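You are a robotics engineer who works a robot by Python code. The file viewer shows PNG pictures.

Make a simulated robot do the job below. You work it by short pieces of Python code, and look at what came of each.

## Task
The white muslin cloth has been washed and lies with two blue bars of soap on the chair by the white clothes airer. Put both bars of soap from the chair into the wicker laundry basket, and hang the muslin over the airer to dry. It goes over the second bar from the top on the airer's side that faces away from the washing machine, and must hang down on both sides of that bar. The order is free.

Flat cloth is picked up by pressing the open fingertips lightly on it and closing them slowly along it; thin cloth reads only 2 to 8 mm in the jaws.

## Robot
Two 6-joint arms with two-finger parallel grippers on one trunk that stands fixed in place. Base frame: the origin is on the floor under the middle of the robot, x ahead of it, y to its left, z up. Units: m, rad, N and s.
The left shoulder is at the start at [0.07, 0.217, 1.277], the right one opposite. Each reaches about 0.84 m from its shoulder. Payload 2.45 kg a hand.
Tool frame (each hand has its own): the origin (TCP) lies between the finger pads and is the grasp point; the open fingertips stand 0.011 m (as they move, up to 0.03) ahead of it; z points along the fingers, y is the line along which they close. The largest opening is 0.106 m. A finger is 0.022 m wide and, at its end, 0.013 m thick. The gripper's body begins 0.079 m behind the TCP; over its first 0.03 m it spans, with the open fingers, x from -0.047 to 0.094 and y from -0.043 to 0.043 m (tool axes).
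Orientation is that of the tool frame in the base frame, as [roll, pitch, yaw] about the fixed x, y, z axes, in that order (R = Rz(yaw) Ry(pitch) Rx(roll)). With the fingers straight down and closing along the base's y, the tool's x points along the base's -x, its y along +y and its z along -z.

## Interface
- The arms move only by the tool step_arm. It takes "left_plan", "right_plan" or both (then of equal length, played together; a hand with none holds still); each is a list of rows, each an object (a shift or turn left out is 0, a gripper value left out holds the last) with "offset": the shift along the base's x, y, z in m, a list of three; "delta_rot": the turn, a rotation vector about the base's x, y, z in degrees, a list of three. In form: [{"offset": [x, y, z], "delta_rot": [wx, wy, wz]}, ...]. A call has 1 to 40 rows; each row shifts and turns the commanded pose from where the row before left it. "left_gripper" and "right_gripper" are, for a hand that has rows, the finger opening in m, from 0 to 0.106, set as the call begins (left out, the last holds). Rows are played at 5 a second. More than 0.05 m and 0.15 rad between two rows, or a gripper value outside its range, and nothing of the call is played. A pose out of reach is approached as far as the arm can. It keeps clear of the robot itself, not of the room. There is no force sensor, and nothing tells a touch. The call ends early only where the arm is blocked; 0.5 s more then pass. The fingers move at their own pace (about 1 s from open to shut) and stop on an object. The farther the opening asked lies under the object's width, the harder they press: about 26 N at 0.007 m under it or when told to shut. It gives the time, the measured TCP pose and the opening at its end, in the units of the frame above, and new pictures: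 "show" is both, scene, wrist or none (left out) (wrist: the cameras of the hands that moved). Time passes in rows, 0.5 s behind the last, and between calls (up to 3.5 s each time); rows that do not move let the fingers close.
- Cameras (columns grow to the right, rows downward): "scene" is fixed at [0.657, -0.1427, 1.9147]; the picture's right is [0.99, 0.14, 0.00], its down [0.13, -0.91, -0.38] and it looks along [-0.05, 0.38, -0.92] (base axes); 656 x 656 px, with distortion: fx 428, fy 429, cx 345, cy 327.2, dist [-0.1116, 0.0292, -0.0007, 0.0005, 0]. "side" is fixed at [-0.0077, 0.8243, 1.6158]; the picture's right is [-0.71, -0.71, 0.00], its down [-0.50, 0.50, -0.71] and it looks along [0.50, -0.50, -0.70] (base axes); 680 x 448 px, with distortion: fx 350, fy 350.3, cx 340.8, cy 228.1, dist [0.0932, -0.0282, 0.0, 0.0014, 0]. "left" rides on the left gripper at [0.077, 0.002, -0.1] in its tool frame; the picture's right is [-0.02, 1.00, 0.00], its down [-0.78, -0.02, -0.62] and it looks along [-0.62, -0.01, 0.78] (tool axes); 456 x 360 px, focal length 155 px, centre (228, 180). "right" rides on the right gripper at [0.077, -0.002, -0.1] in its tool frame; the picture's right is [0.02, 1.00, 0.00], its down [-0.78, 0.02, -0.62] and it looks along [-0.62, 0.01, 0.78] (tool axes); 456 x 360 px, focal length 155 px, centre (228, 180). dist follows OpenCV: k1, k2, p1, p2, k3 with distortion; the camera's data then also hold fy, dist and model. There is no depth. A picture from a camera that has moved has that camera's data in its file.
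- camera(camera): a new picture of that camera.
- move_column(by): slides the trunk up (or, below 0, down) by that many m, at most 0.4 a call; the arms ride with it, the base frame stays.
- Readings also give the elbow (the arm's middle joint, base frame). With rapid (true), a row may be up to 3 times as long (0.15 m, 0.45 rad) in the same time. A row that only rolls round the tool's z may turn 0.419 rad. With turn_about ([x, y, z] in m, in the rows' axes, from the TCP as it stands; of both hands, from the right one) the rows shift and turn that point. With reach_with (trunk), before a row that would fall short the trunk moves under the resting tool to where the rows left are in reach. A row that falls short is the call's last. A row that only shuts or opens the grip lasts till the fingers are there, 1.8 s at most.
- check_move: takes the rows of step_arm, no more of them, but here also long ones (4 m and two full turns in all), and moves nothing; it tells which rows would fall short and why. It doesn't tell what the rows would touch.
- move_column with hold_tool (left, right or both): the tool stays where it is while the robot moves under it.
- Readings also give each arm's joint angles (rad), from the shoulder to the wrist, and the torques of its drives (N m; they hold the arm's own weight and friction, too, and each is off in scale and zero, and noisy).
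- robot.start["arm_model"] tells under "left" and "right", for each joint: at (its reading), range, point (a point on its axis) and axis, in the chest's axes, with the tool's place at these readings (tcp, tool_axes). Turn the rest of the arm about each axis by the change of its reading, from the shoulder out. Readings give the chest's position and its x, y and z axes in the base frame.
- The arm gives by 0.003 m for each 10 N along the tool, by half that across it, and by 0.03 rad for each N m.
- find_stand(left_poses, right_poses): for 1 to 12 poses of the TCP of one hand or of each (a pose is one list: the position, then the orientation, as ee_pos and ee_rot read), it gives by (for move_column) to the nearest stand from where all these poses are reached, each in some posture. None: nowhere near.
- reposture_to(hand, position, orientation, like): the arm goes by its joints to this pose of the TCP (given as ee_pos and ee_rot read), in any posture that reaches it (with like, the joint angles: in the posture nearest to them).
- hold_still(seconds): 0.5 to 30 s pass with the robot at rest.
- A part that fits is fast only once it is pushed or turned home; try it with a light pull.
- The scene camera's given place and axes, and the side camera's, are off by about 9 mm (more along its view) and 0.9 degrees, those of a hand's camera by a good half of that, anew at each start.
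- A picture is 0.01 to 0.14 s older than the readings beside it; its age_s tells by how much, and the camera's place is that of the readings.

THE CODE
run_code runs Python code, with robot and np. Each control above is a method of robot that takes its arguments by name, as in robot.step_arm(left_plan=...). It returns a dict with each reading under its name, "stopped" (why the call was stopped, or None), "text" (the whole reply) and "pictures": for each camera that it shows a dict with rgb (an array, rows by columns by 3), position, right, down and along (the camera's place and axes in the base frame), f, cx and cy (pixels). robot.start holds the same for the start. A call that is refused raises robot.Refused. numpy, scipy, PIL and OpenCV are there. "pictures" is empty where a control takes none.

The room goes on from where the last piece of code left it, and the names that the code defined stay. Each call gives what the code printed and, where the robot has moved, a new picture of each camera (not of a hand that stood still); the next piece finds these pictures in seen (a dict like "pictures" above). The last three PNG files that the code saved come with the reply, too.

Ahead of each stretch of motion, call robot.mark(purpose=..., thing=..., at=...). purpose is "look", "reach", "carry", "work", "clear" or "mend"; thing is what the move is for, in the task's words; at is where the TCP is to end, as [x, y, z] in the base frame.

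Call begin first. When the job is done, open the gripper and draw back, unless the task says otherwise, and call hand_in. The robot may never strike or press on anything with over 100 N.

Request:
begin()

```text
The code runs in /workdir/runs/start0.
time_s: 0.0
left_ee_pos: [0.3731, 0.4773, 1.3786]
left_ee_rot: [3.14, -0.001, -3.141]
left_width: 0.1059
left_joint angles: [0.159, 2.375, 0.0, 1.426, 2.353, -1.829, -0.105]
left_joint torques: [4.77, 16.21, 0.31, -5.73, -0.07, -0.03, 0.0]
left_elbow: [0.0676, 0.4246, 1.4917]
right_ee_pos: [0.642, -0.2153, 1.0266]
right_ee_rot: [-3.141, -0.003, -3.141]
right_width: 0.1059
right_joint angles: [0.977, 0.0, 0.0, 1.031, 0.0, -2.007, 0.0]
right_joint torques: [26.78, 2.42, 1.58, 7.27, -0.27, 0.04, 0.25]
right_elbow: [0.3321, -0.2168, 1.1357]
trunk travel left (down, up): [-0.75, 0.19]
chest position: [0.0042, 0.0017, 1.2768]
chest axes: [[1.0, 0.0, -0.003], [0.0, 1.0, -0.0011], [0.003, 0.0011, 1.0]]
at 0 s; pictures: scene, right, left, side
```

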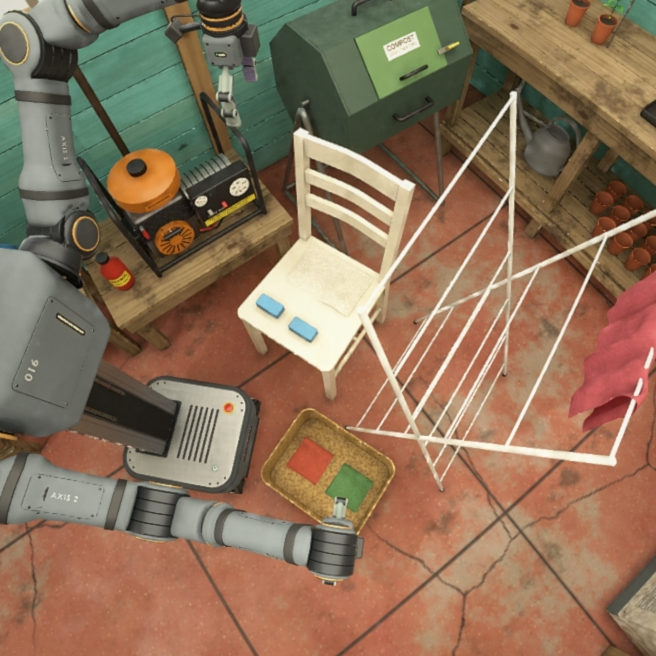

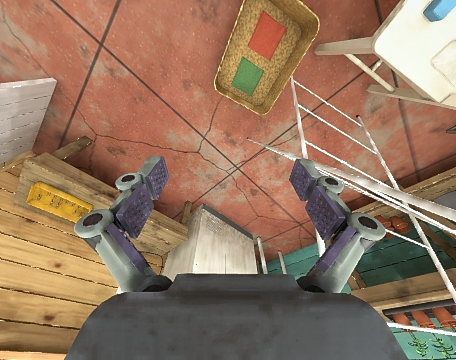

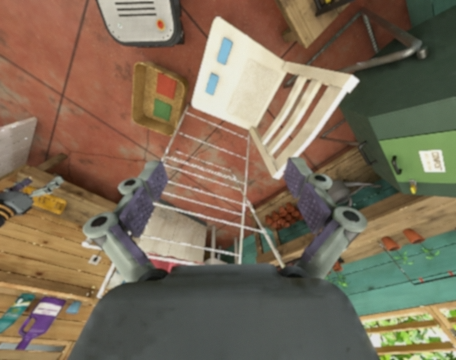

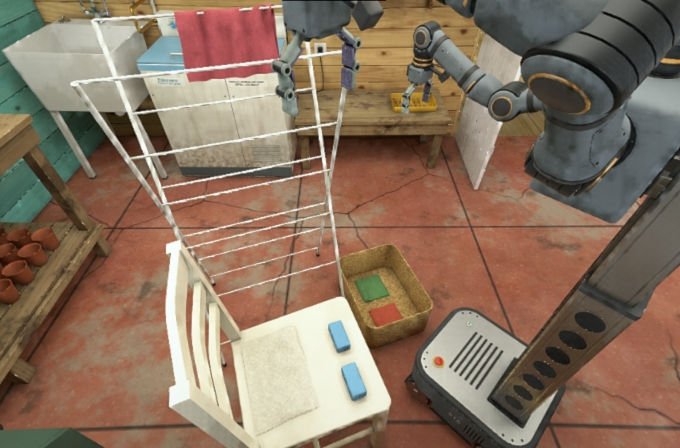

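```python
import json, os
from PIL import Image
S=robot.start
print(S.keys())
for k,v in S['pictures'].items():
    print(k,{a:(b if a!='rgb' else b.shape) for a,b in v.items()})
print(S['arm_model'])
print(S['text'])
print(os.listdir('.'))
def crop(img,box,s,name):
    im=Image.fromarray(img).crop(box); im=im.resize((int(im.width*s),int(im.height*s)),Image.LANCZOS); im.save(name)
crop(S['pictures']['scene']['rgb'],(220,80,656,520),2.6,'a.png')
crop(S['pictures']['side']['rgb'],(40,0,460,448),2.6,'b.png')
```

```text
dict_keys(['stopped', 'text', 'time_s', 'left_ee_pos', 'left_ee_rot', 'left_width', 'left_joint angles', 'left_joint torques', 'left_elbow', 'right_ee_pos', 'right_ee_rot', 'right_width', 'right_joint angles', 'right_joint torques', 'right_elbow', 'trunk travel left (down, up)', 'chest position', 'chest axes', 'pictures', 'arm_model'])
scene {'position': array([ 0.657 , -0.1427,  1.9147]), 'right': array([0.9899, 0.1418, 0.    ]), 'down': array([ 0.131 , -0.9141, -0.3838]), 'along': array([-0.0544,  0.3799, -0.9234]), 'f': 428.0, 'cx': 345.0, 'cy': 327.2, 'fy': 429.0, 'dist': array([-0.1116,  0.0292, -0.0007,  0.0005,  0.    ]), 'model': 'radial', 'age_s': 0.037, 'rgb': (656, 656, 3)}
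right {'position': array([ 0.565 , -0.2162,  1.1264]), 'right': array([-0.0236,  0.9998, -0.0013]), 'down': array([0.7842, 0.0193, 0.6201]), 'along': array([ 0.62  ,  0.0137, -0.7844]), 'f': 154.7, 'cx': 228.0, 'cy': 180.0, 'age_s': 0.033, 'rgb': (360, 456, 3)}
left {'position': array([0.2957, 0.4798, 1.4786]), 'right': array([ 2.020e-02,  9.998e-01, -1.000e-04]), 'down': array([ 0.7826, -0.0158,  0.6224]), 'along': array([ 0.6223, -0.0127, -0.7827]), 'f': 154.7, 'cx': 228.0, 'cy': 180.0, 'age_s': 0.028, 'rgb': (360, 456, 3)}
side {'position': array([-0.0077,  0.8243,  1.6158]), 'right': array([-0.708 , -0.7062,  0.    ]), 'down': array([-0.4968,  0.498 , -0.7108]), 'along': array([ 0.502 , -0.5032, -0.7034]), 'f': 350.0, 'cx': 340.8, 'cy': 228.1, 'fy': 350.3, 'dist': array([ 0.0932, -0.0282,  0.    ,  0.0014,  0.    ]), 'model': 'radial', 'age_s': 0.037, 'rgb': (448, 680, 3)}
{'left': {'at': [0.15848, 2.37469, 0.0, 1.42524, 2.35253, -1.8298, -0.10437], 'range': [[-1.15192, 2.96706], [-0.40143, 2.56563], [0.0, 0.0], [0.03491, 2.51327], [-2.86234, 2.86234], [-2.00713, 0.95993], [-3.00197, 3.00197]], 'point': [[0.0662, 0.1463, 0.0008], [0.0662, 0.2153, 0.0009], [0.0558, 0.2772, 0.0644], [0.0609, 0.4216, 0.2174], [0.1523, 0.4522, 0.2646], [0.3627, 0.4742, 0.3221], [0.363, 0.4743, 0.2671]], 'axis': [[0.0, -1.0, -0.0011], [0.987, -0.0002, 0.1608], [0.0, 0.0, 0.0], [0.1116, 0.7208, -0.6841], [-0.9598, -0.1003, -0.2623], [0.1043, -0.9945, -0.0011], [-0.0062, -0.0018, 1.0]], 'slides': [False, False, False, False, False, False, False], 'tcp': [0.3641, 0.4746, 0.1051], 'tool_axes': [[-1.0, 0.0, -0.0062], [0.0, 1.0, 0.0018], [0.0062, 0.0018, -1.0]]}, 'right': {'at': [0.97704, 0.00017, 0.0, 1.03201, 0.00017, -2.00713, 0.0], 'range': [[-1.15192, 2.96706], [-0.40143, 2.56563], [0.0, 0.0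], [0.03491, 2.51327], [-2.86234, 2.86234], [-2.00713, 0.95993], [-3.00197, 3.00197]], 'point': [[0.0662, -0.149, 0.0005], [0.0662, -0.218, 0.0004], [0.1403, -0.218, -0.0493], [0.3298, -0.2179, -0.1408], [0.4357, -0.218, -0.1235], [0.634, -0.2181, -0.0298], [0.6343, -0.218, -0.0848]], 'axis': [[0.0, -1.0, -0.0011], [-0.5569, 0.0009, -0.8305], [0.0, 0.0, 0.0], [-0.0001, -1.0, -0.001], [0.9042, -0.0005, 0.4271], [-0.0001, -1.0, -0.0011], [0.005, 0.0011, -1.0]], 'slides': [False, False, False, False, False, False, False], 'tcp': [0.6351, -0.2179, -0.2468], 'tool_axes': [[-1.0, 0.0, -0.005], [0.0, 1.0, 0.0011], [0.005, 0.0011, -1.0]]}}
time_s: 0.0
left_ee_pos: [0.3731, 0.4773, 1.3786]
left_ee_rot: [3.14, -0.001, -3.141]
left_width: 0.1059
left_joint angles: [0.159, 2.375, 0.0, 1.426, 2.353, -1.829, -0.105]
left_joint torques: [4.77, 16.21, 0.31, -5.73, -0.07, -0.03, 0.0]
left_elbow: [0.0676, 0.4246, 1.4917]
right_ee_pos: [0.642, -0.2153, 1.0266]
right_ee_rot: [-3.141, -0.003, -3.141]
right_width: 0.1059
right_joint angles: [0.977, 0.0, 0.0, 1.031, 0.0, -2.007, 0.0]
right_joint torques: [26.78, 2.42, 1.58, 7.27, -0.27, 0.04, 0.25]
right_elbow: [0.3321, -0.2168, 1.1357]
trunk travel left (down, up): [-0.75, 0.19]
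chest position: [0.0042, 0.0017, 1.2768]
chest axes: [[1.0, 0.0, -0.003], [0.0, 1.0, -0.0011], [0.003, 0.0011, 1.0]]
['now.json', '.link', '.new', '.mark', '.shown', 'printed.txt', 'pics']
at 0 s; pictures: a.png, b.png
```

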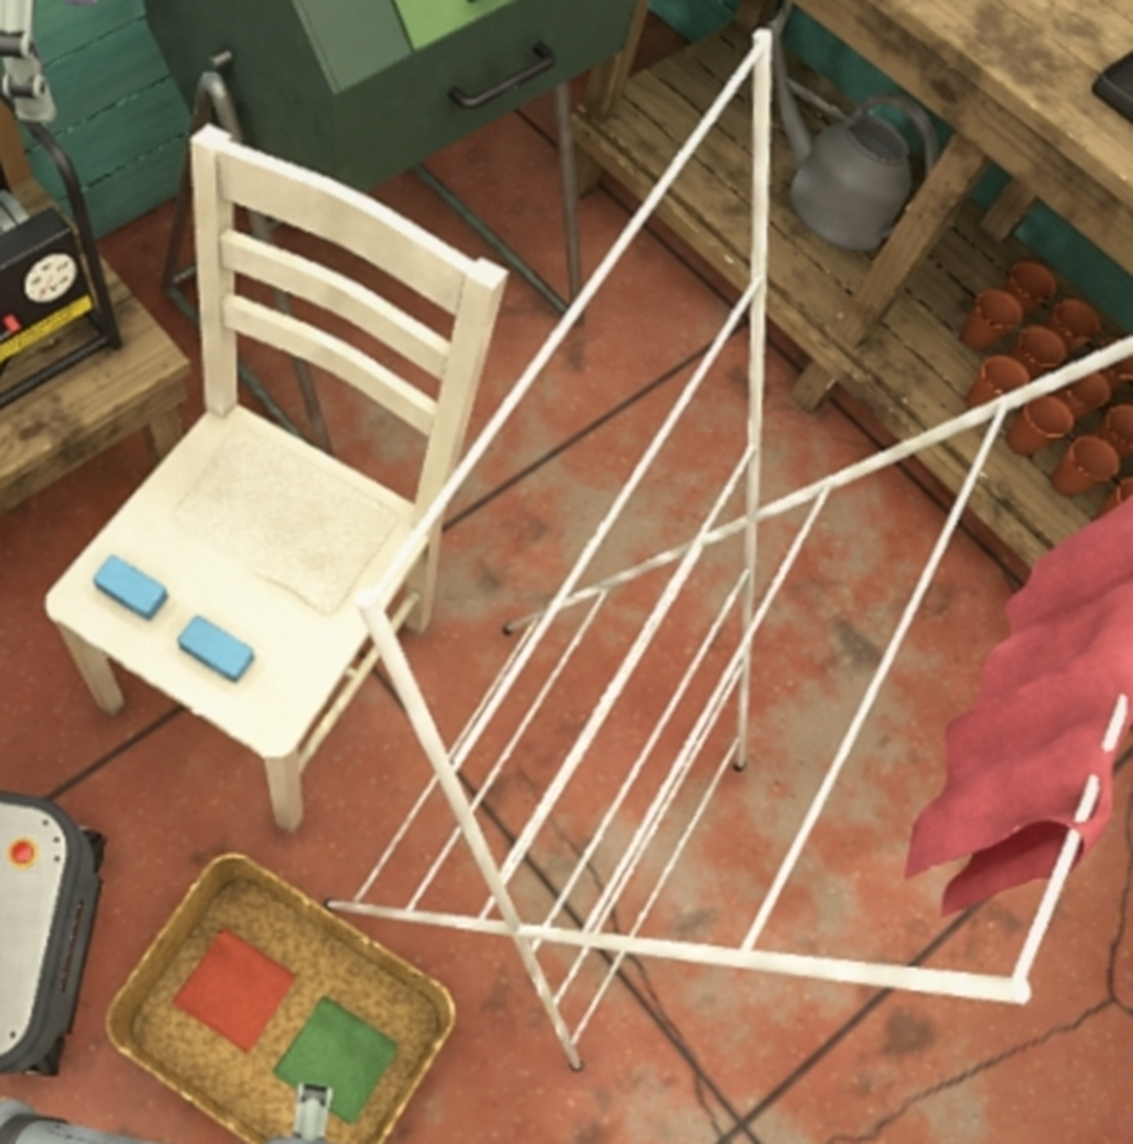

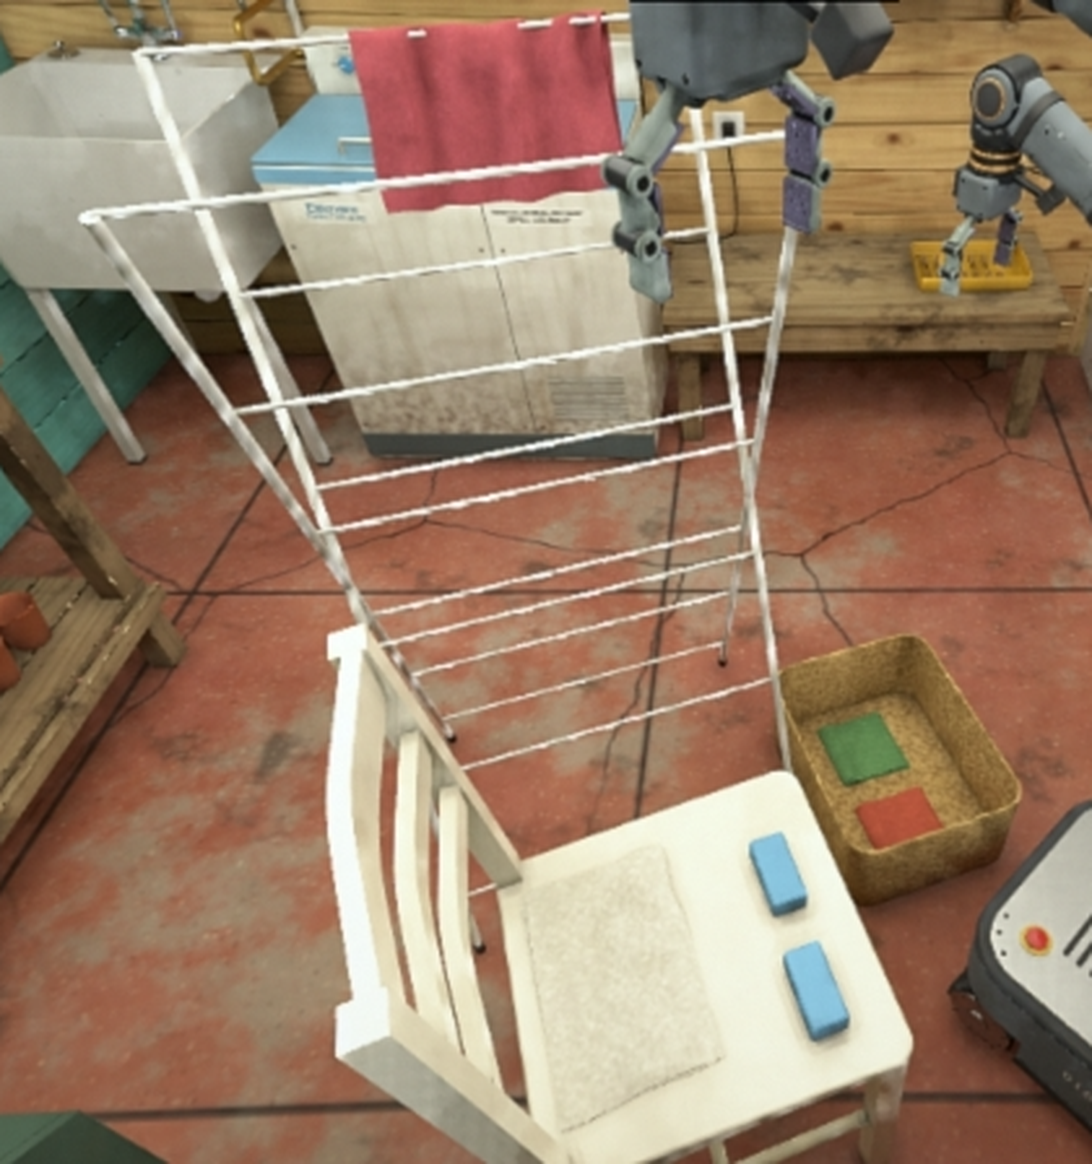

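```python
import cv2
from scipy.spatial.transform import Rotation as Rot
np.set_printoptions(precision=4,suppress=True)
def Kd(c):
    return np.array([[c['f'],0,c['cx']],[0,c.get('fy',c['f']),c['cy']],[0,0,1.]]), np.array(c.get('dist',np.zeros(5)),float)
def Rm(c): return np.array([c['right'],c['down'],c['along']],float)
def ray(c,uv):
    K,d=Kd(c)
    p=cv2.undistortPointsIter(np.array([[uv]],float),K,d,None,None,(3,100,1e-9))[0,0]
    v=Rm(c).T@np.array([p[0],p[1],1]); return np.array(c['position'],float),v/np.linalg.norm(v)
def proj(c,P):
    K,d=Kd(c); P=np.atleast_2d(np.array(P,float))
    q=(P-c['position'])@Rm(c).T
    return cv2.projectPoints(q,np.zeros(3),np.zeros(3),K,d)[0][:,0]
def onz(c,uv,z):
    o,v=ray(c,uv); return o+v*(z-o[2])/v[2]
def tri(*obs):
    A=np.zeros((3,3));b=np.zeros(3);rs=[ray(c,uv) for c,uv in obs]
    for o,v in rs:
        M=np.eye(3)-np.outer(v,v);A+=M;b+=M@o
    P=np.linalg.solve(A,b)
    return P,[round(float(np.linalg.norm(np.cross(P-o,v))),4) for o,v in rs]
def avg(name,n=8):
    cs=[robot.camera(camera=name)['pictures'][name] for i in range(n)]
    c=dict(cs[0]); c['rgb']=np.mean([x['rgb'].astype(float) for x in cs],0).round().astype(np.uint8); return c
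C0={k:avg(k) for k in ['scene','side','left','right']}
from PIL import ImageDraw
def view(img,box,s,name,pts=None,grid=20,gain=None):
    a=img
    if gain: a=np.clip((img.astype(float)-gain[0])*255/(gain[1]-gain[0]),0,255).astype(np.uint8)
    im=Image.fromarray(a).crop(box); im=im.resize((int(im.width*s),int(im.height*s)),Image.BICUBIC)
    d=ImageDraw.Draw(im)
    if grid:
        for x in range((box[0]//grid+1)*grid,box[2],grid):
            X=(x-box[0]+.5)*s; d.line([(X,0),(X,8)],fill=(255,255,0)); d.text((X+2,8),str(x),fill=(255,255,0))
        for y in range((box[1]//grid+1)*grid,box[3],grid):
            Y=(y-box[1]+.5)*s; d.line([(0,Y),(8,Y)],fill=(255,255,0)); d.text((10,Y-4),str(y),fill=(255,255,0))
    if pts is not None:
        for p in pts:
            X=(p[0]-box[0]+.5)*s;Y=(p[1]-box[1]+.5)*s; d.ellipse([X-2,Y-2,X+2,Y+2],outline=(255,0,255))
    im.save(name)
view(C0['scene']['rgb'],(230,220,400,390),6,'a.png')
view(C0['side']['rgb'],(220,280,400,448),6,'b.png')
view(C0['left']['rgb'],(120,0,370,270),4,'c.png')
print(robot.camera(camera='scene')['text'])
```

```text
taken
at 0 s; pictures: a.png, b.png, c.png
```

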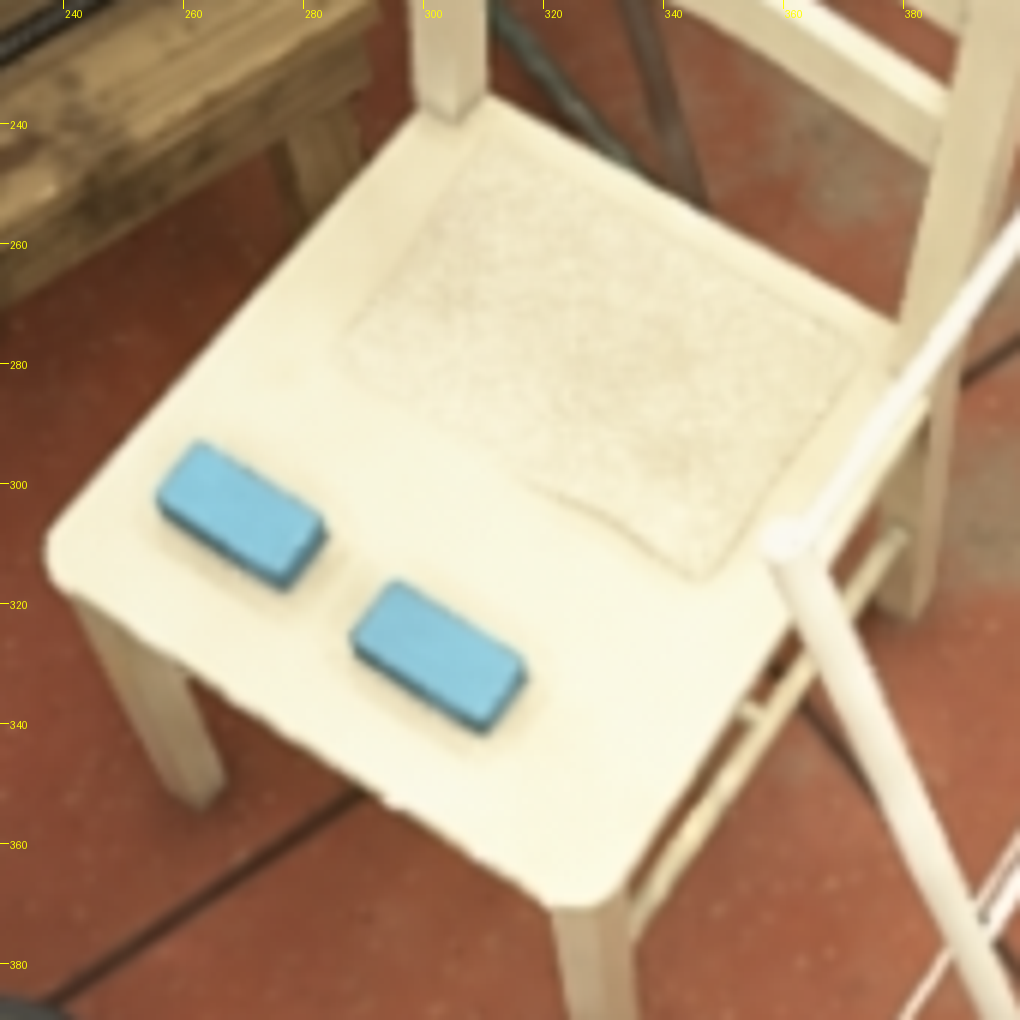

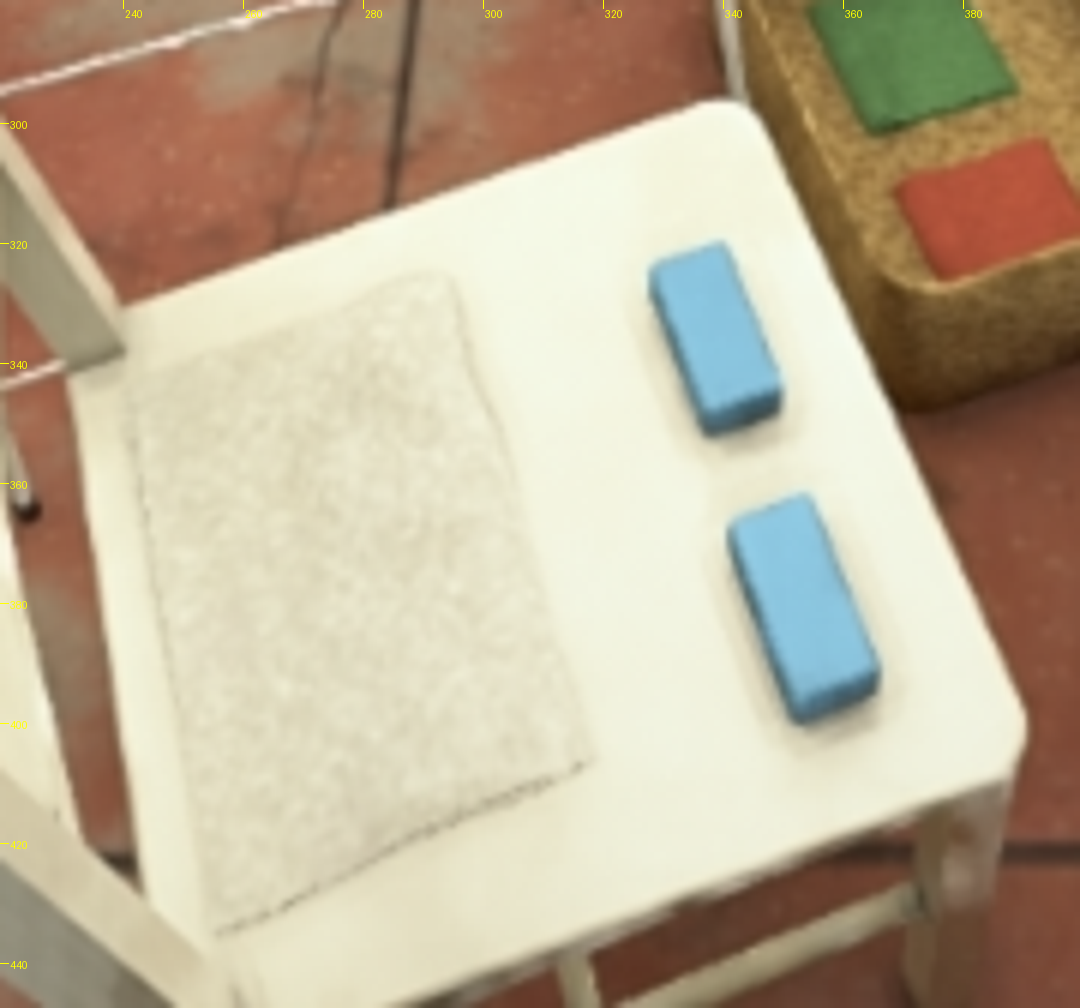

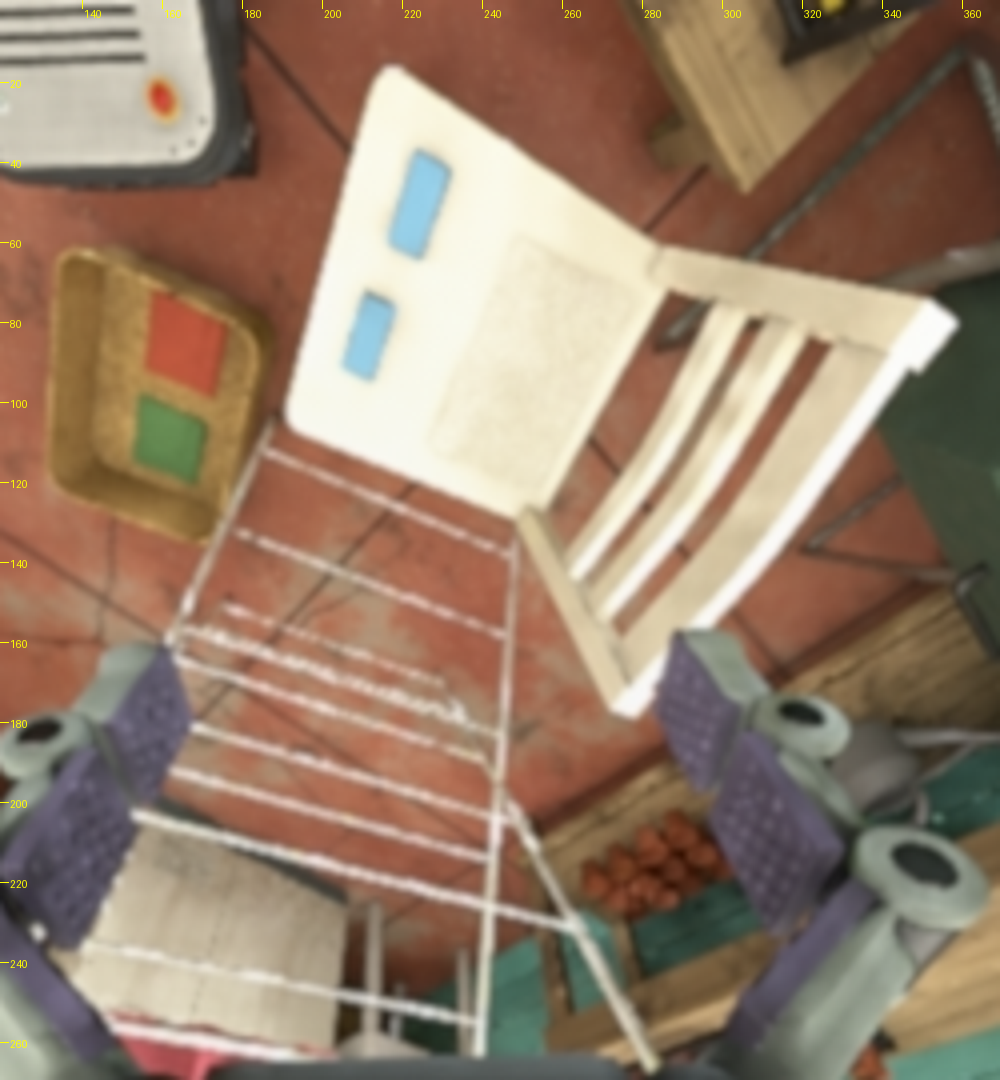

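```python
view(C0['scene']['rgb'],(335,280,656,510),4,'a.png')
view(C0['side']['rgb'],(60,0,370,300),4,'b.png')
view(C0['right']['rgb'],(200,0,456,340),4,'c.png')
```

```text
at 0 s; pictures: a.png, b.png, c.png
```

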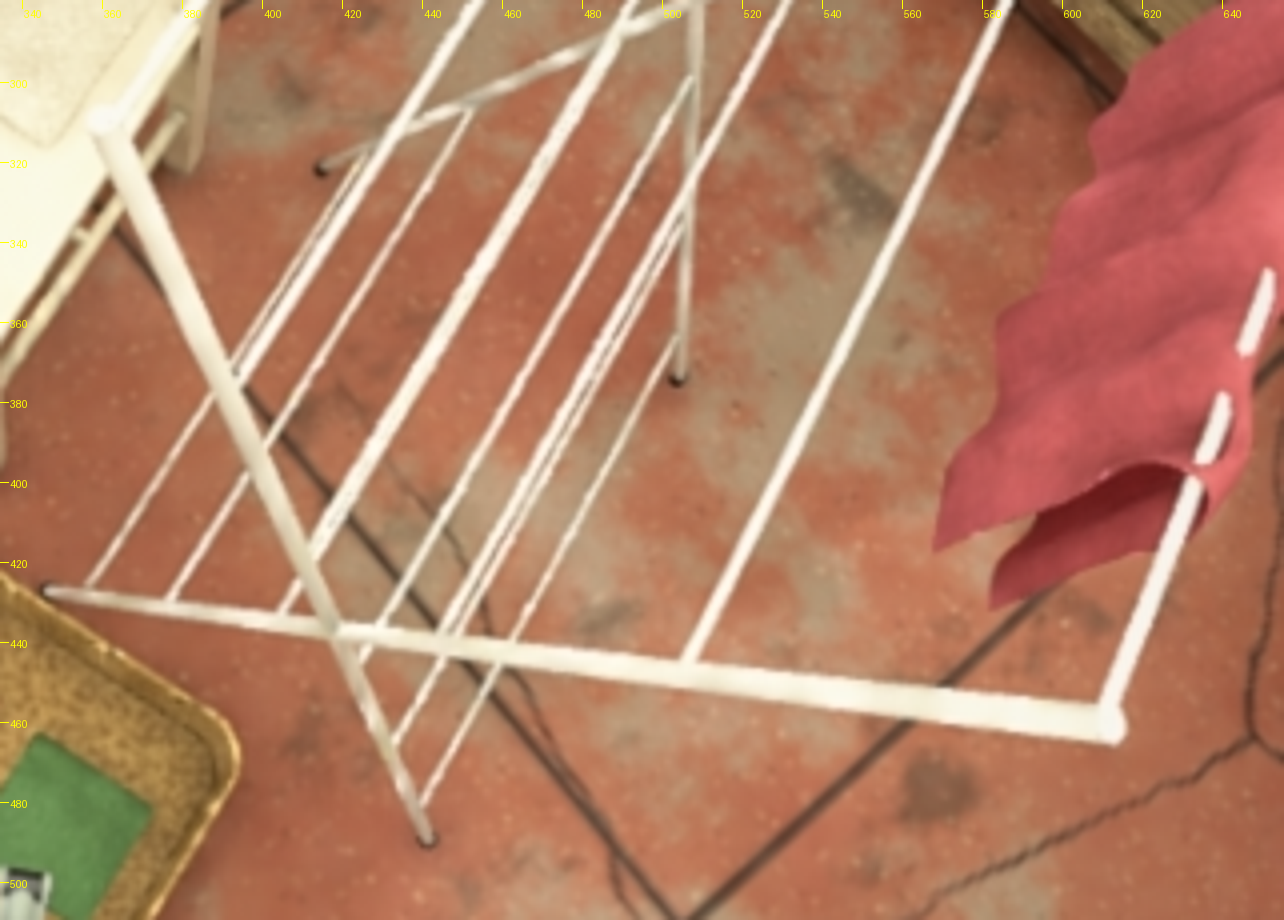

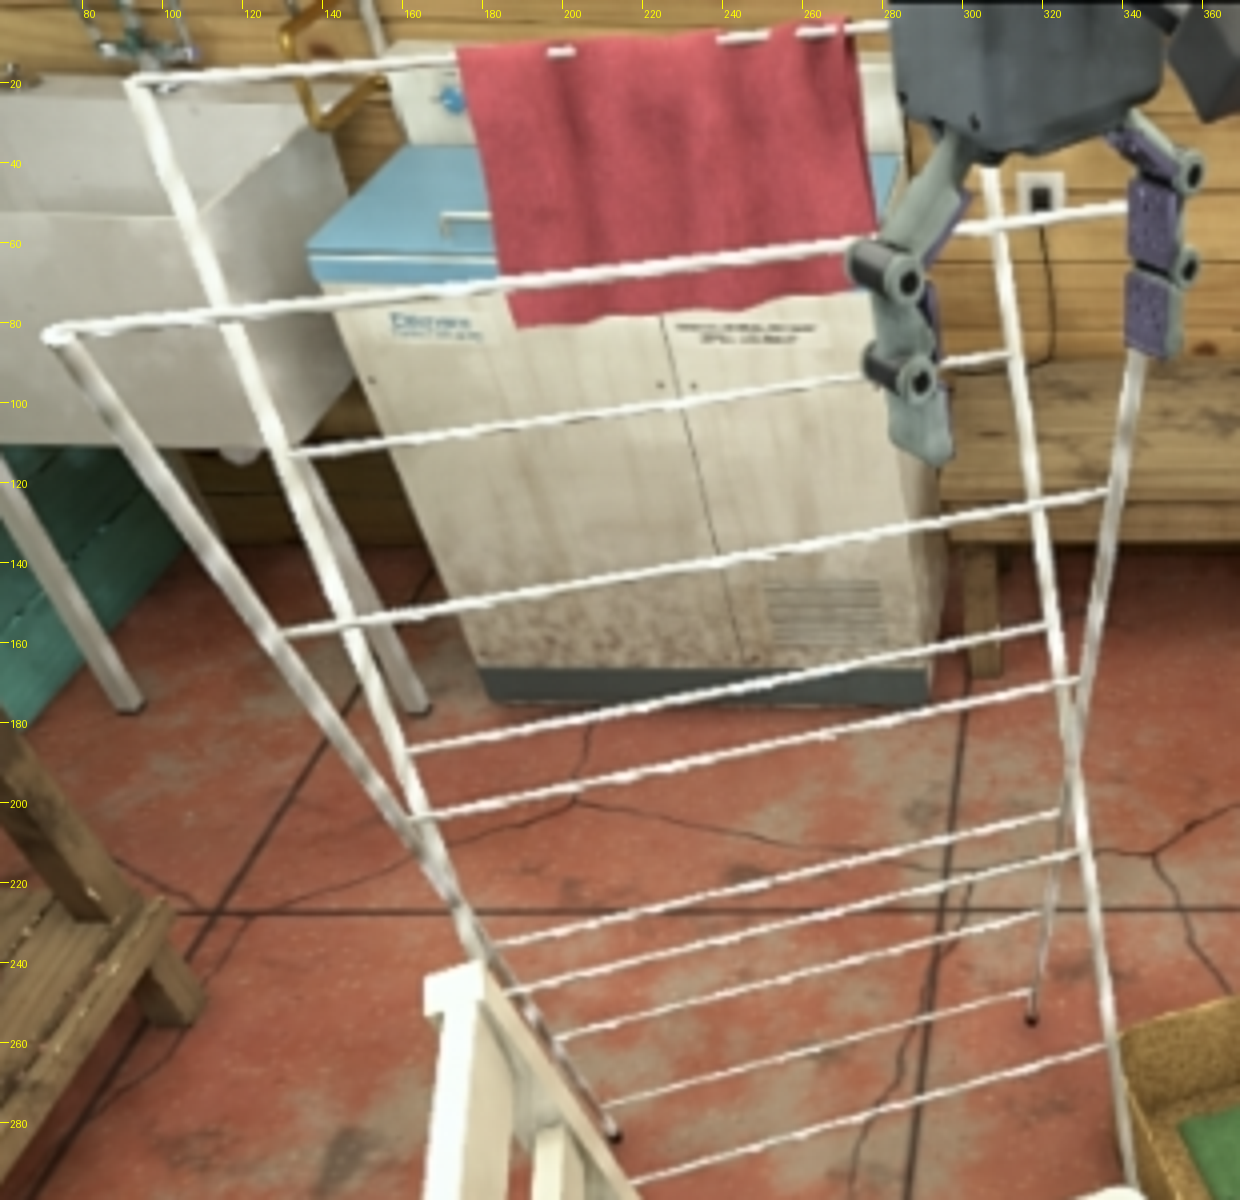

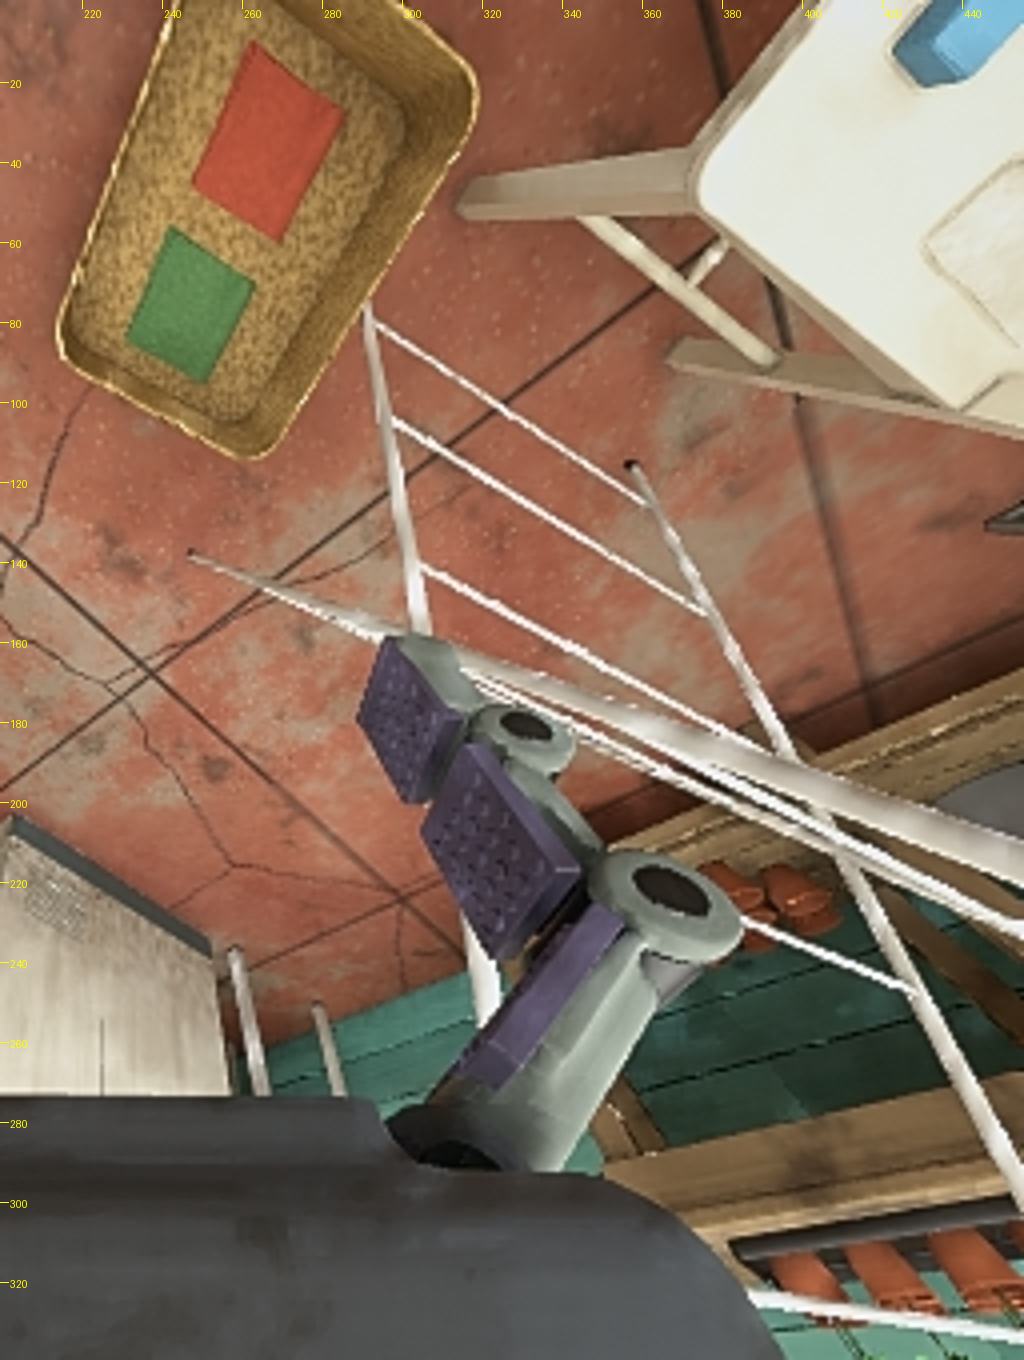

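```python
view(C0['scene']['rgb'],(400,80,656,340),4,'a.png')
view(C0['scene']['rgb'],(250,390,410,550),6,'b.png')
view(C0['side']['rgb'],(320,225,460,365),7,'c.png')
```

```text
at 0 s; pictures: a.png, b.png, c.png
```

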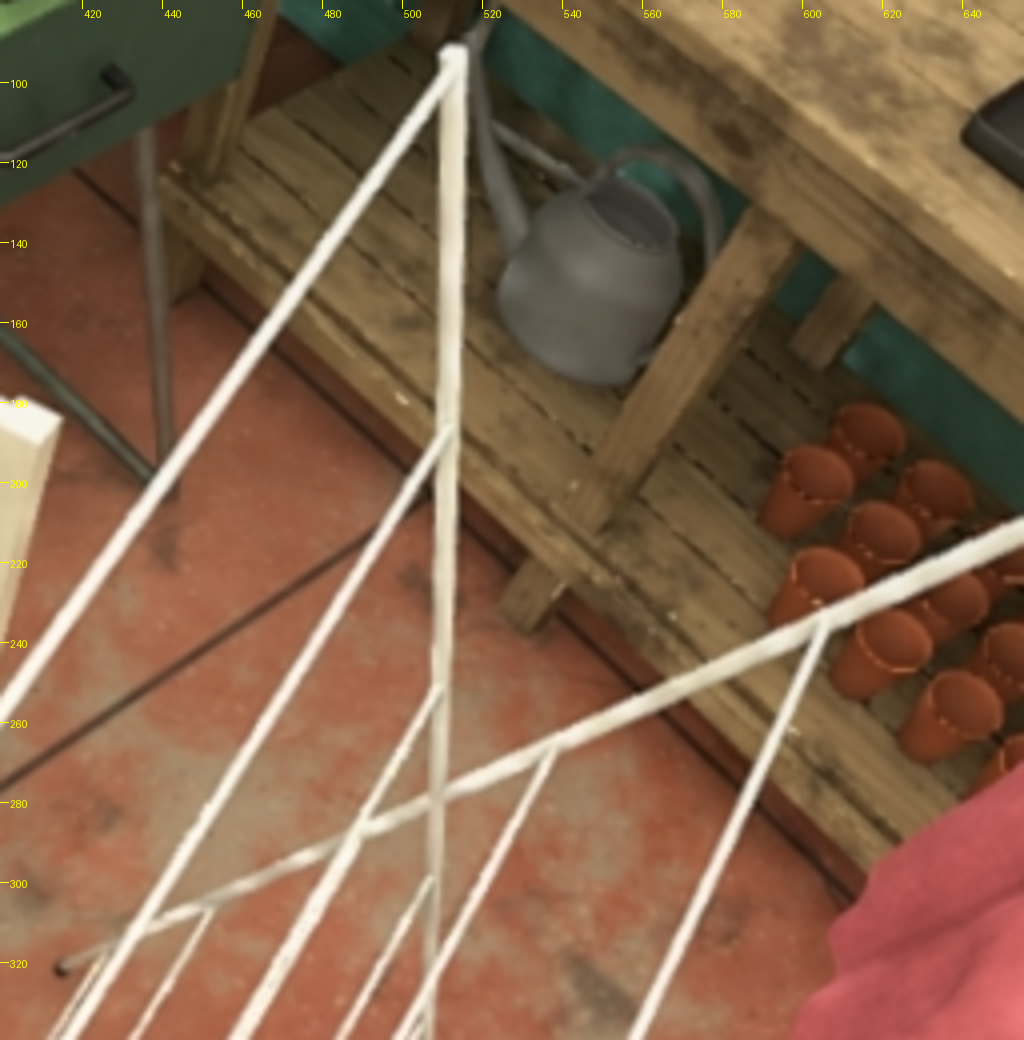

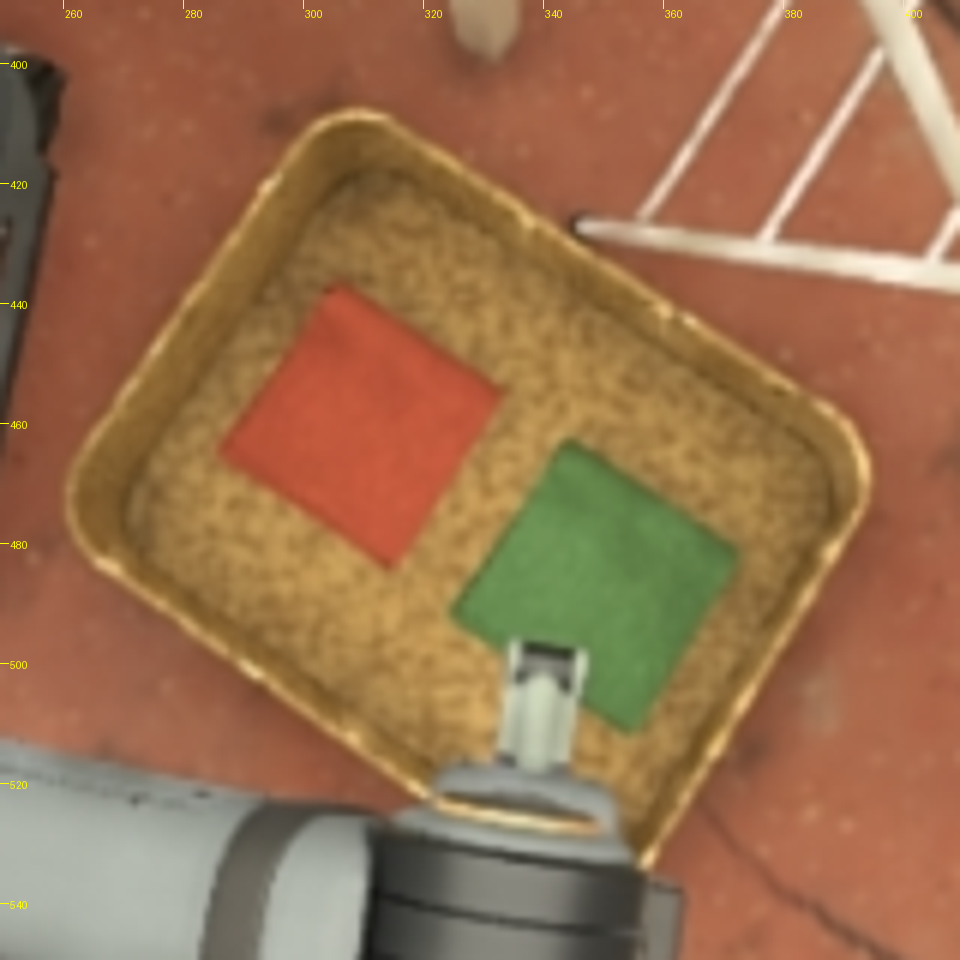

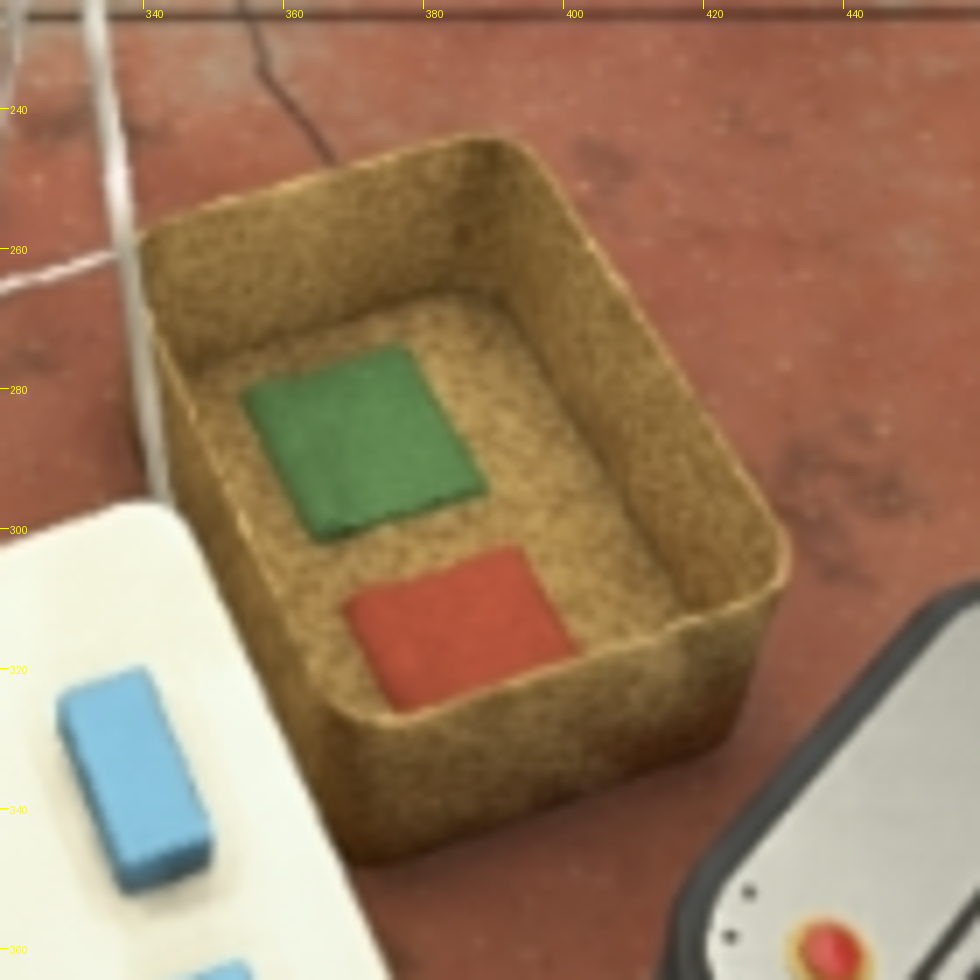

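```python
from scipy.optimize import least_squares
def cv(o,s): return lambda x,y:(o[0]+x/s,o[1]+y/s)
s1=cv((230,220),6); d1=cv((220,280),6); l1=cv((120,0),4); s2=cv((335,280),4); s3=cv((400,80),4); d2=cv((60,0),4); r1=cv((200,0),4); s4=cv((250,390),6); d3=cv((320,225),7)
OBS={
'soapA':dict(scene=s1(240,507),side=d1(803,593),left=l1(420,204)),
'soapB':dict(scene=s1(439.5,650),side=d1(715,324),left=l1(368,336)),
'cFR':dict(scene=s1(703,582),side=d1(447,268),left=l1(425,443),right=r1(922,250)),
'cFL':dict(scene=s1(335,352),side=d1(596,764),left=l1(515,232)),
'cBL':dict(scene=s1(487,133),side=d1(218,937)),
'cBR':dict(scene=s1(862,350),side=d1(124,378)),
'footNW':dict(scene=s2(428,840),side=d2(1031,1020),right=r1(191,553)),
'footFW':dict(scene=s2(678,379),side=d2(614,1136)),
'footFC':dict(scene=s2(321,169),side=d1(27,510),right=r1(631,465)),
'b1F':dict(scene=s3(453,60),side=d2(56,337)),
'b2F':dict(scene=s3(447,428),side=d2(274,635),left=l1(575,928)),
'b2N':dict(scene=s2(228,392),side=d2(1117,492)),
'b3F':dict(scene=s3(441,682),side=d2(407,822),left=l1(512,820)),
'w2F':dict(scene=s3(826,615),side=d2(285,456)),
'w2N':dict(scene=s2(682,677),side=d2(1014,355)),
'w3F':dict(scene=s3(556,742),side=d2(402,752)),
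'r1':dict(scene=s4(217,452),right=r1(253,39),left=l1(152,290)),
'r2':dict(scene=s4(335,282),right=r1(346,113),left=l1(226,323)),
'r3':dict(scene=s4(505,392),right=r1(279,242),left=l1(216,398),side=d3(342,601)),
'r4':dict(scene=s4(393,572),right=r1(191,186),left=l1(146,367),side=d3(520,544)),
'g1':dict(scene=s4(449,612),right=r1(172,226),left=l1(141,394),side=d3(488,490)),
'g2':dict(scene=s4(568,437),right=r1(256,284),left=l1(208,422),side=d3(318,545)),
'g3':dict(scene=s4(740,553),right=r1(205,384),left=l1(197,484),side=d3(241,392)),
'g4':dict(scene=s4(634,737),right=r1(125,340),left=l1(134,459),side=d3(405,343)),
'estop':dict(scene=(229.3,408.3),side=d3(828,957),left=l1(161,98)),
}
for n,o in OBS.items(): print(n,*tri(*[(C0[k],uv) for k,uv in o.items()]))
def adj(c,p):
    c=dict(c); R=Rot.from_rotvec(p[3:]).as_matrix()
    c['position']=c['position']+p[:3]
    for k in('right','down','along'): c[k]=R@c[k]
    return c
names=list(OBS); cams=['scene','side','left','right']
sig={'scene':(0.007,0.01),'side':(0.007,0.01),'left':(0.004,0.006),'right':(0.004,0.006)}
def res(x):
    cc={k:adj(C0[k],x[6*i:6*i+6]) for i,k in enumerate(cams)}
    P=x[24:].reshape(-1,3); r=[]
    for n,p in zip(names,P):
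        for k,uv in OBS[n].items(): r+=list((proj(cc[k],p)[0]-uv)/0.6)
        if n.startswith('foot'): r.append((p[2]-0.008)/0.004)
    for i,k in enumerate(cams): r+=list(x[6*i:6*i+3]/sig[k][0])+list(x[6*i+3:6*i+6]/sig[k][1])
    return np.array(r)
x0=np.r_[np.zeros(24),np.concatenate([tri(*[(C0[k],uv) for k,uv in OBS[n].items()])[0] for n in names])]
sol=least_squares(res,x0,loss='soft_l1')
ADJ={k:sol.x[6*i:6*i+6] for i,k in enumerate(cams)}
CA={k:adj(C0[k],ADJ[k]) for k in cams}
print(ADJ, np.sqrt(np.mean(sol.fun**2)))
PT=dict(zip(names,sol.x[24:].reshape(-1,3)))
for n,o in OBS.items(): print(n,PT[n],tri(*[(CA[k],uv) for k,uv in o.items()])[1])
```

```text
soapA [0.283  0.4745 0.5184] [0.0119, 0.0022, 0.0132]
soapB [0.4186 0.401  0.5154] [0.0122, 0.0029, 0.0149]
cFR [0.566  0.4744 0.4745] [0.0176, 0.0092, 0.0166, 0.0097]
cFL [0.3107 0.597  0.4889] [0.0164, 0.0042, 0.0159]
cBL [0.3843 0.7773 0.4915] [0.0072, 0.0072]
cBR [0.6492 0.6538 0.4899] [0.0041, 0.0041]
footNW [ 1.0487 -0.0493  0.0289] [0.0099, 0.0102, 0.0176]
footFW [1.3046 0.4957 0.0414] [0.0028, 0.0028]
footFC [0.8713 0.6941 0.0231] [0.0146, 0.0072, 0.016]
b1F [0.8988 0.6877 1.2999] [0.0021, 0.0021]
b2F [0.9725 0.6464 1.0596] [0.0088, 0.0077, 0.0157]
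b2N [0.7172 0.1064 1.0708] [0.0012, 0.0012]
b3F [1.0424 0.606  0.828 ] [0.0166, 0.0087, 0.0251]
w2F [1.2087 0.54   1.0716] [0.0014, 0.0014]
w2N [ 0.9561 -0.0044  1.0697] [0.0022, 0.0022]
w3F [1.133  0.5735 0.8409] [0.0027, 0.0027]
r1 [ 0.3839 -0.0469  0.0546] [0.0152, 0.0083, 0.0087]
r2 [0.4426 0.0811 0.0464] [0.018, 0.008, 0.012]
r3 [0.5768 0.025  0.0445] [0.015, 0.0121, 0.0119, 0.009]
r4 [ 0.5181 -0.1052  0.0439] [0.0131, 0.0089, 0.0126, 0.0068]
g1 [ 0.5627 -0.1261  0.0491] [0.0124, 0.0109, 0.0101, 0.0084]
g2 [ 0.6238 -0.0001  0.0432] [0.0165, 0.0102, 0.0141, 0.0072]
g3 [ 0.7542 -0.059   0.0461] [0.0138, 0.0106, 0.0147, 0.0114]
g4 [ 0.6973 -0.1872  0.0447] [0.0125, 0.0088, 0.0139, 0.0094]
estop [0.1594 0.1233 0.2922] [0.0095, 0.0047, 0.0131]
{'scene': array([-0.0019, -0.0026, -0.0081, -0.0097,  0.0039,  0.0075]), 'side': array([-0.0023, -0.0021, -0.0078,  0.0023,  0.0074, -0.0041]), 'left': array([ 0.001 ,  0.0034,  0.0027,  0.0034, -0.002 , -0.0007]), 'right': array([ 0.0003, -0.0012,  0.0015, -0.0016, -0.0005,  0.0006])} 0.46139338769197574
soapA [0.2758 0.4703 0.488 ] [0.0007, 0.0009, 0.0015]
soapB [0.4142 0.3959 0.4866] [0.0006, 0.0004, 0.0009]
cFR [0.562  0.4731 0.4621] [0.0006, 0.0022, 0.0029, 0.0001]
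cFL [0.3035 0.5961 0.4574] [0.0028, 0.0031, 0.002]
cBL [0.3729 0.7712 0.464 ] [0.0001, 0.0001]
cBR [0.6398 0.6468 0.4645] [0.0014, 0.0014]
footNW [ 1.0457 -0.058   0.0071] [0.0006, 0.0013, 0.0019]
footFW [1.2985 0.4873 0.008 ] [0.0001, 0.0001]
footFC [0.8624 0.6878 0.0086] [0.001, 0.0005, 0.0008]
b1F [0.8892 0.6821 1.2845] [0.0002, 0.0002]
b2F [0.964  0.6427 1.0525] [0.0023, 0.0009, 0.0015]
b2N [0.7113 0.0986 1.053 ] [0.0005, 0.0005]
b3F [1.0375 0.6059 0.819 ] [0.005, 0.0027, 0.0075]
w2F [1.1992 0.5343 1.0544] [0.0007, 0.0007]
w2N [ 0.9513 -0.0129  1.0505] [0.001, 0.001]
w3F [1.1239 0.5672 0.822 ] [0.0007, 0.0007]
r1 [ 0.38   -0.0549  0.03  ] [0.0016, 0.0005, 0.0019]
r2 [0.4401 0.0754 0.0244] [0.0002, 0.0007, 0.0008]
r3 [0.5734 0.0179 0.0166] [0.0004, 0.0015, 0.0022, 0.0011]
r4 [ 0.5146 -0.1155  0.0115] [0.0012, 0.0015, 0.0018, 0.0021]
g1 [ 0.559  -0.1363  0.0153] [0.0017, 0.0013, 0.0036, 0.0016]
g2 [ 0.6217 -0.0069  0.013 ] [0.0016, 0.0007, 0.0017, 0.002]
g3 [ 0.7541 -0.067   0.0176] [0.0004, 0.0005, 0.0013, 0.0011]
g4 [ 0.6974 -0.1989  0.0116] [0.0012, 0.0014, 0.0017, 0.0014]
estop [0.148  0.1105 0.2499] [0.0005, 0.002, 0.0021]
at 0 s; pictures: none, as the robot has not moved
```

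```python
sc,sd=CA['scene'],CA['side']
for n,pts in [('A',[(199,440),(325,518),(283,575),(155,495)]),('B',[(397,580),(527,661),(484,722),(350,637)])]:
    Q=np.array([onz(sc,s1(*p),0.487) for p in pts]); print(n,Q, [np.linalg.norm(Q[i]-Q[(i+1)%4]).round(4) for i in range(4)], np.degrees(np.arctan2(*(Q[1]-Q[0]+Q[2]-Q[3])[[1,0]])))
for n,pts in [('B',[(648,263),(725,239),(783,384),(705,410)]),('A',[(727,518),(808,491),(881,667),(795,697)])]:
    Q=np.array([onz(sd,d1(*p),0.487) for p in pts]); print(n,Q, [np.linalg.norm(Q[i]-Q[(i+1)%4]).round(4) for i in range(4)], np.degrees(np.arctan2(*(Q[1]-Q[2]+Q[0]-Q[3])[[1,0]])))
print('cloth',[np.linalg.norm(PT[a]-PT[b]) for a,b in [('cFR','cFL'),('cFL','cBL'),('cBL','cBR'),('cBR','cFR')]])
print('seat FR',tri((sc,s1(590,905)),(sd,d1(735,103)),(CA['left'],l1(290,425)),(CA['right'],r1(700,190))))
print('seat FL',tri((sc,s1(45,560)),(sd,d1(1025,750)),(CA['left'],l1(388,66))))
print('back top R',tri((sc,(407.5,185.5)),(sd,d2(455,985)),(CA['left'],l1(628,700))))
print('back top L',tri((sc,(301,133)),(sd,(179,395)),(CA['left'],l1(935,320))))
print('basket rim',tri((sc,s4(350,110)),(sd,d3(365,720)),(CA['right'],r1(478,90))))
print('basket rim',tri((sc,s4(68,510)),(sd,d3(790,575)),(CA['left'],l1(66,253))))
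print('basket rim',tri((sc,s4(870,460)),(CA['right'],r1(258,458)),(CA['left'],l1(207,540))))
print('basket rim',tri((sd,d3(505,140)),(CA['right'],r1(60,350)),(CA['left'],l1(53,487))))
print('b1N',onz(sc,s2(108,122),1.2845),'w1N',onz(sc,s2(1108,725),1.2845))
u=PT['b2F']-PT['b2N'];print(np.linalg.norm(u),np.degrees(np.arctan2(u[1],u[0])))
print('base',onz(sc,(255,400),0.2),onz(sc,(245,490),0.2))
print('bench corner',onz(sc,(292,222),0.45), onz(sc,(128,330),0.45))
```

```text
A [[0.2406 0.5113 0.487 ]
 [0.3292 0.4706 0.487 ]
 [0.3116 0.4297 0.487 ]
 [0.2219 0.4706 0.487 ]] [np.float64(0.0975), np.float64(0.0445), np.float64(0.0985), np.float64(0.0448)] -24.581621251902543
B [[0.3808 0.4367 0.487 ]
 [0.4677 0.3965 0.487 ]
 [0.4492 0.3547 0.487 ]
 [0.36   0.3961 0.487 ]] [np.float64(0.0957), np.float64(0.0457), np.float64(0.0983), np.float64(0.0456)] -24.83464028943493
B [[0.4693 0.3965 0.487 ]
 [0.4482 0.3534 0.487 ]
 [0.3617 0.3945 0.487 ]
 [0.3821 0.4361 0.487 ]] [np.float64(0.048), np.float64(0.0958), np.float64(0.0464), np.float64(0.0959)] -24.929132978486184
A [[0.3314 0.47   0.487 ]
 [0.3106 0.4288 0.487 ]
 [0.2234 0.4681 0.487 ]
 [0.2446 0.5093 0.487 ]] [np.float64(0.0462), np.float64(0.0956), np.float64(0.0464), np.float64(0.0953)] -24.31683691218979
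cloth [np.float64(0.28631471181919554), np.float64(0.18850429579829442), np.float64(0.29450768462366006), np.float64(0.1903807232928419)]
seat FR (array([0.5278, 0.2642, 0.4542]), [0.0018, 0.0024, 0.0035, 0.001])
seat FL (array([0.1519, 0.4354, 0.4491]), [0.0021, 0.002, 0.0035])
back top R (array([0.7023, 0.6903, 0.9462]), [0.0016, 0.0005, 0.0019])
back top L (array([0.3613, 0.8507, 0.946 ]), [0.0024, 0.0013, 0.0033])
basket rim (array([0.4433, 0.1654, 0.1993]), [0.0069, 0.0032, 0.0039])
basket rim (array([ 0.3162, -0.1159,  0.1978]), [0.0013, 0.0028, 0.0035])
basket rim (array([ 0.8166, -0.0059,  0.1988]), [0.0029, 0.0014, 0.0027])
basket rim (array([ 0.6897, -0.2858,  0.2018]), [0.0045, 0.0017, 0.0059])
b1N [0.6368 0.1356 1.2845] w1N [ 1.0294 -0.0473  1.2845]
0.5999360004845596 65.08441236021073
base [0.2289 0.1681 0.2   ] [ 0.2659 -0.1794  0.2   ]
bench corner [0.274  0.8657 0.45  ] [-0.2506  0.3045  0.45  ]
at 0 s; pictures: none, as the robot has not moved
```

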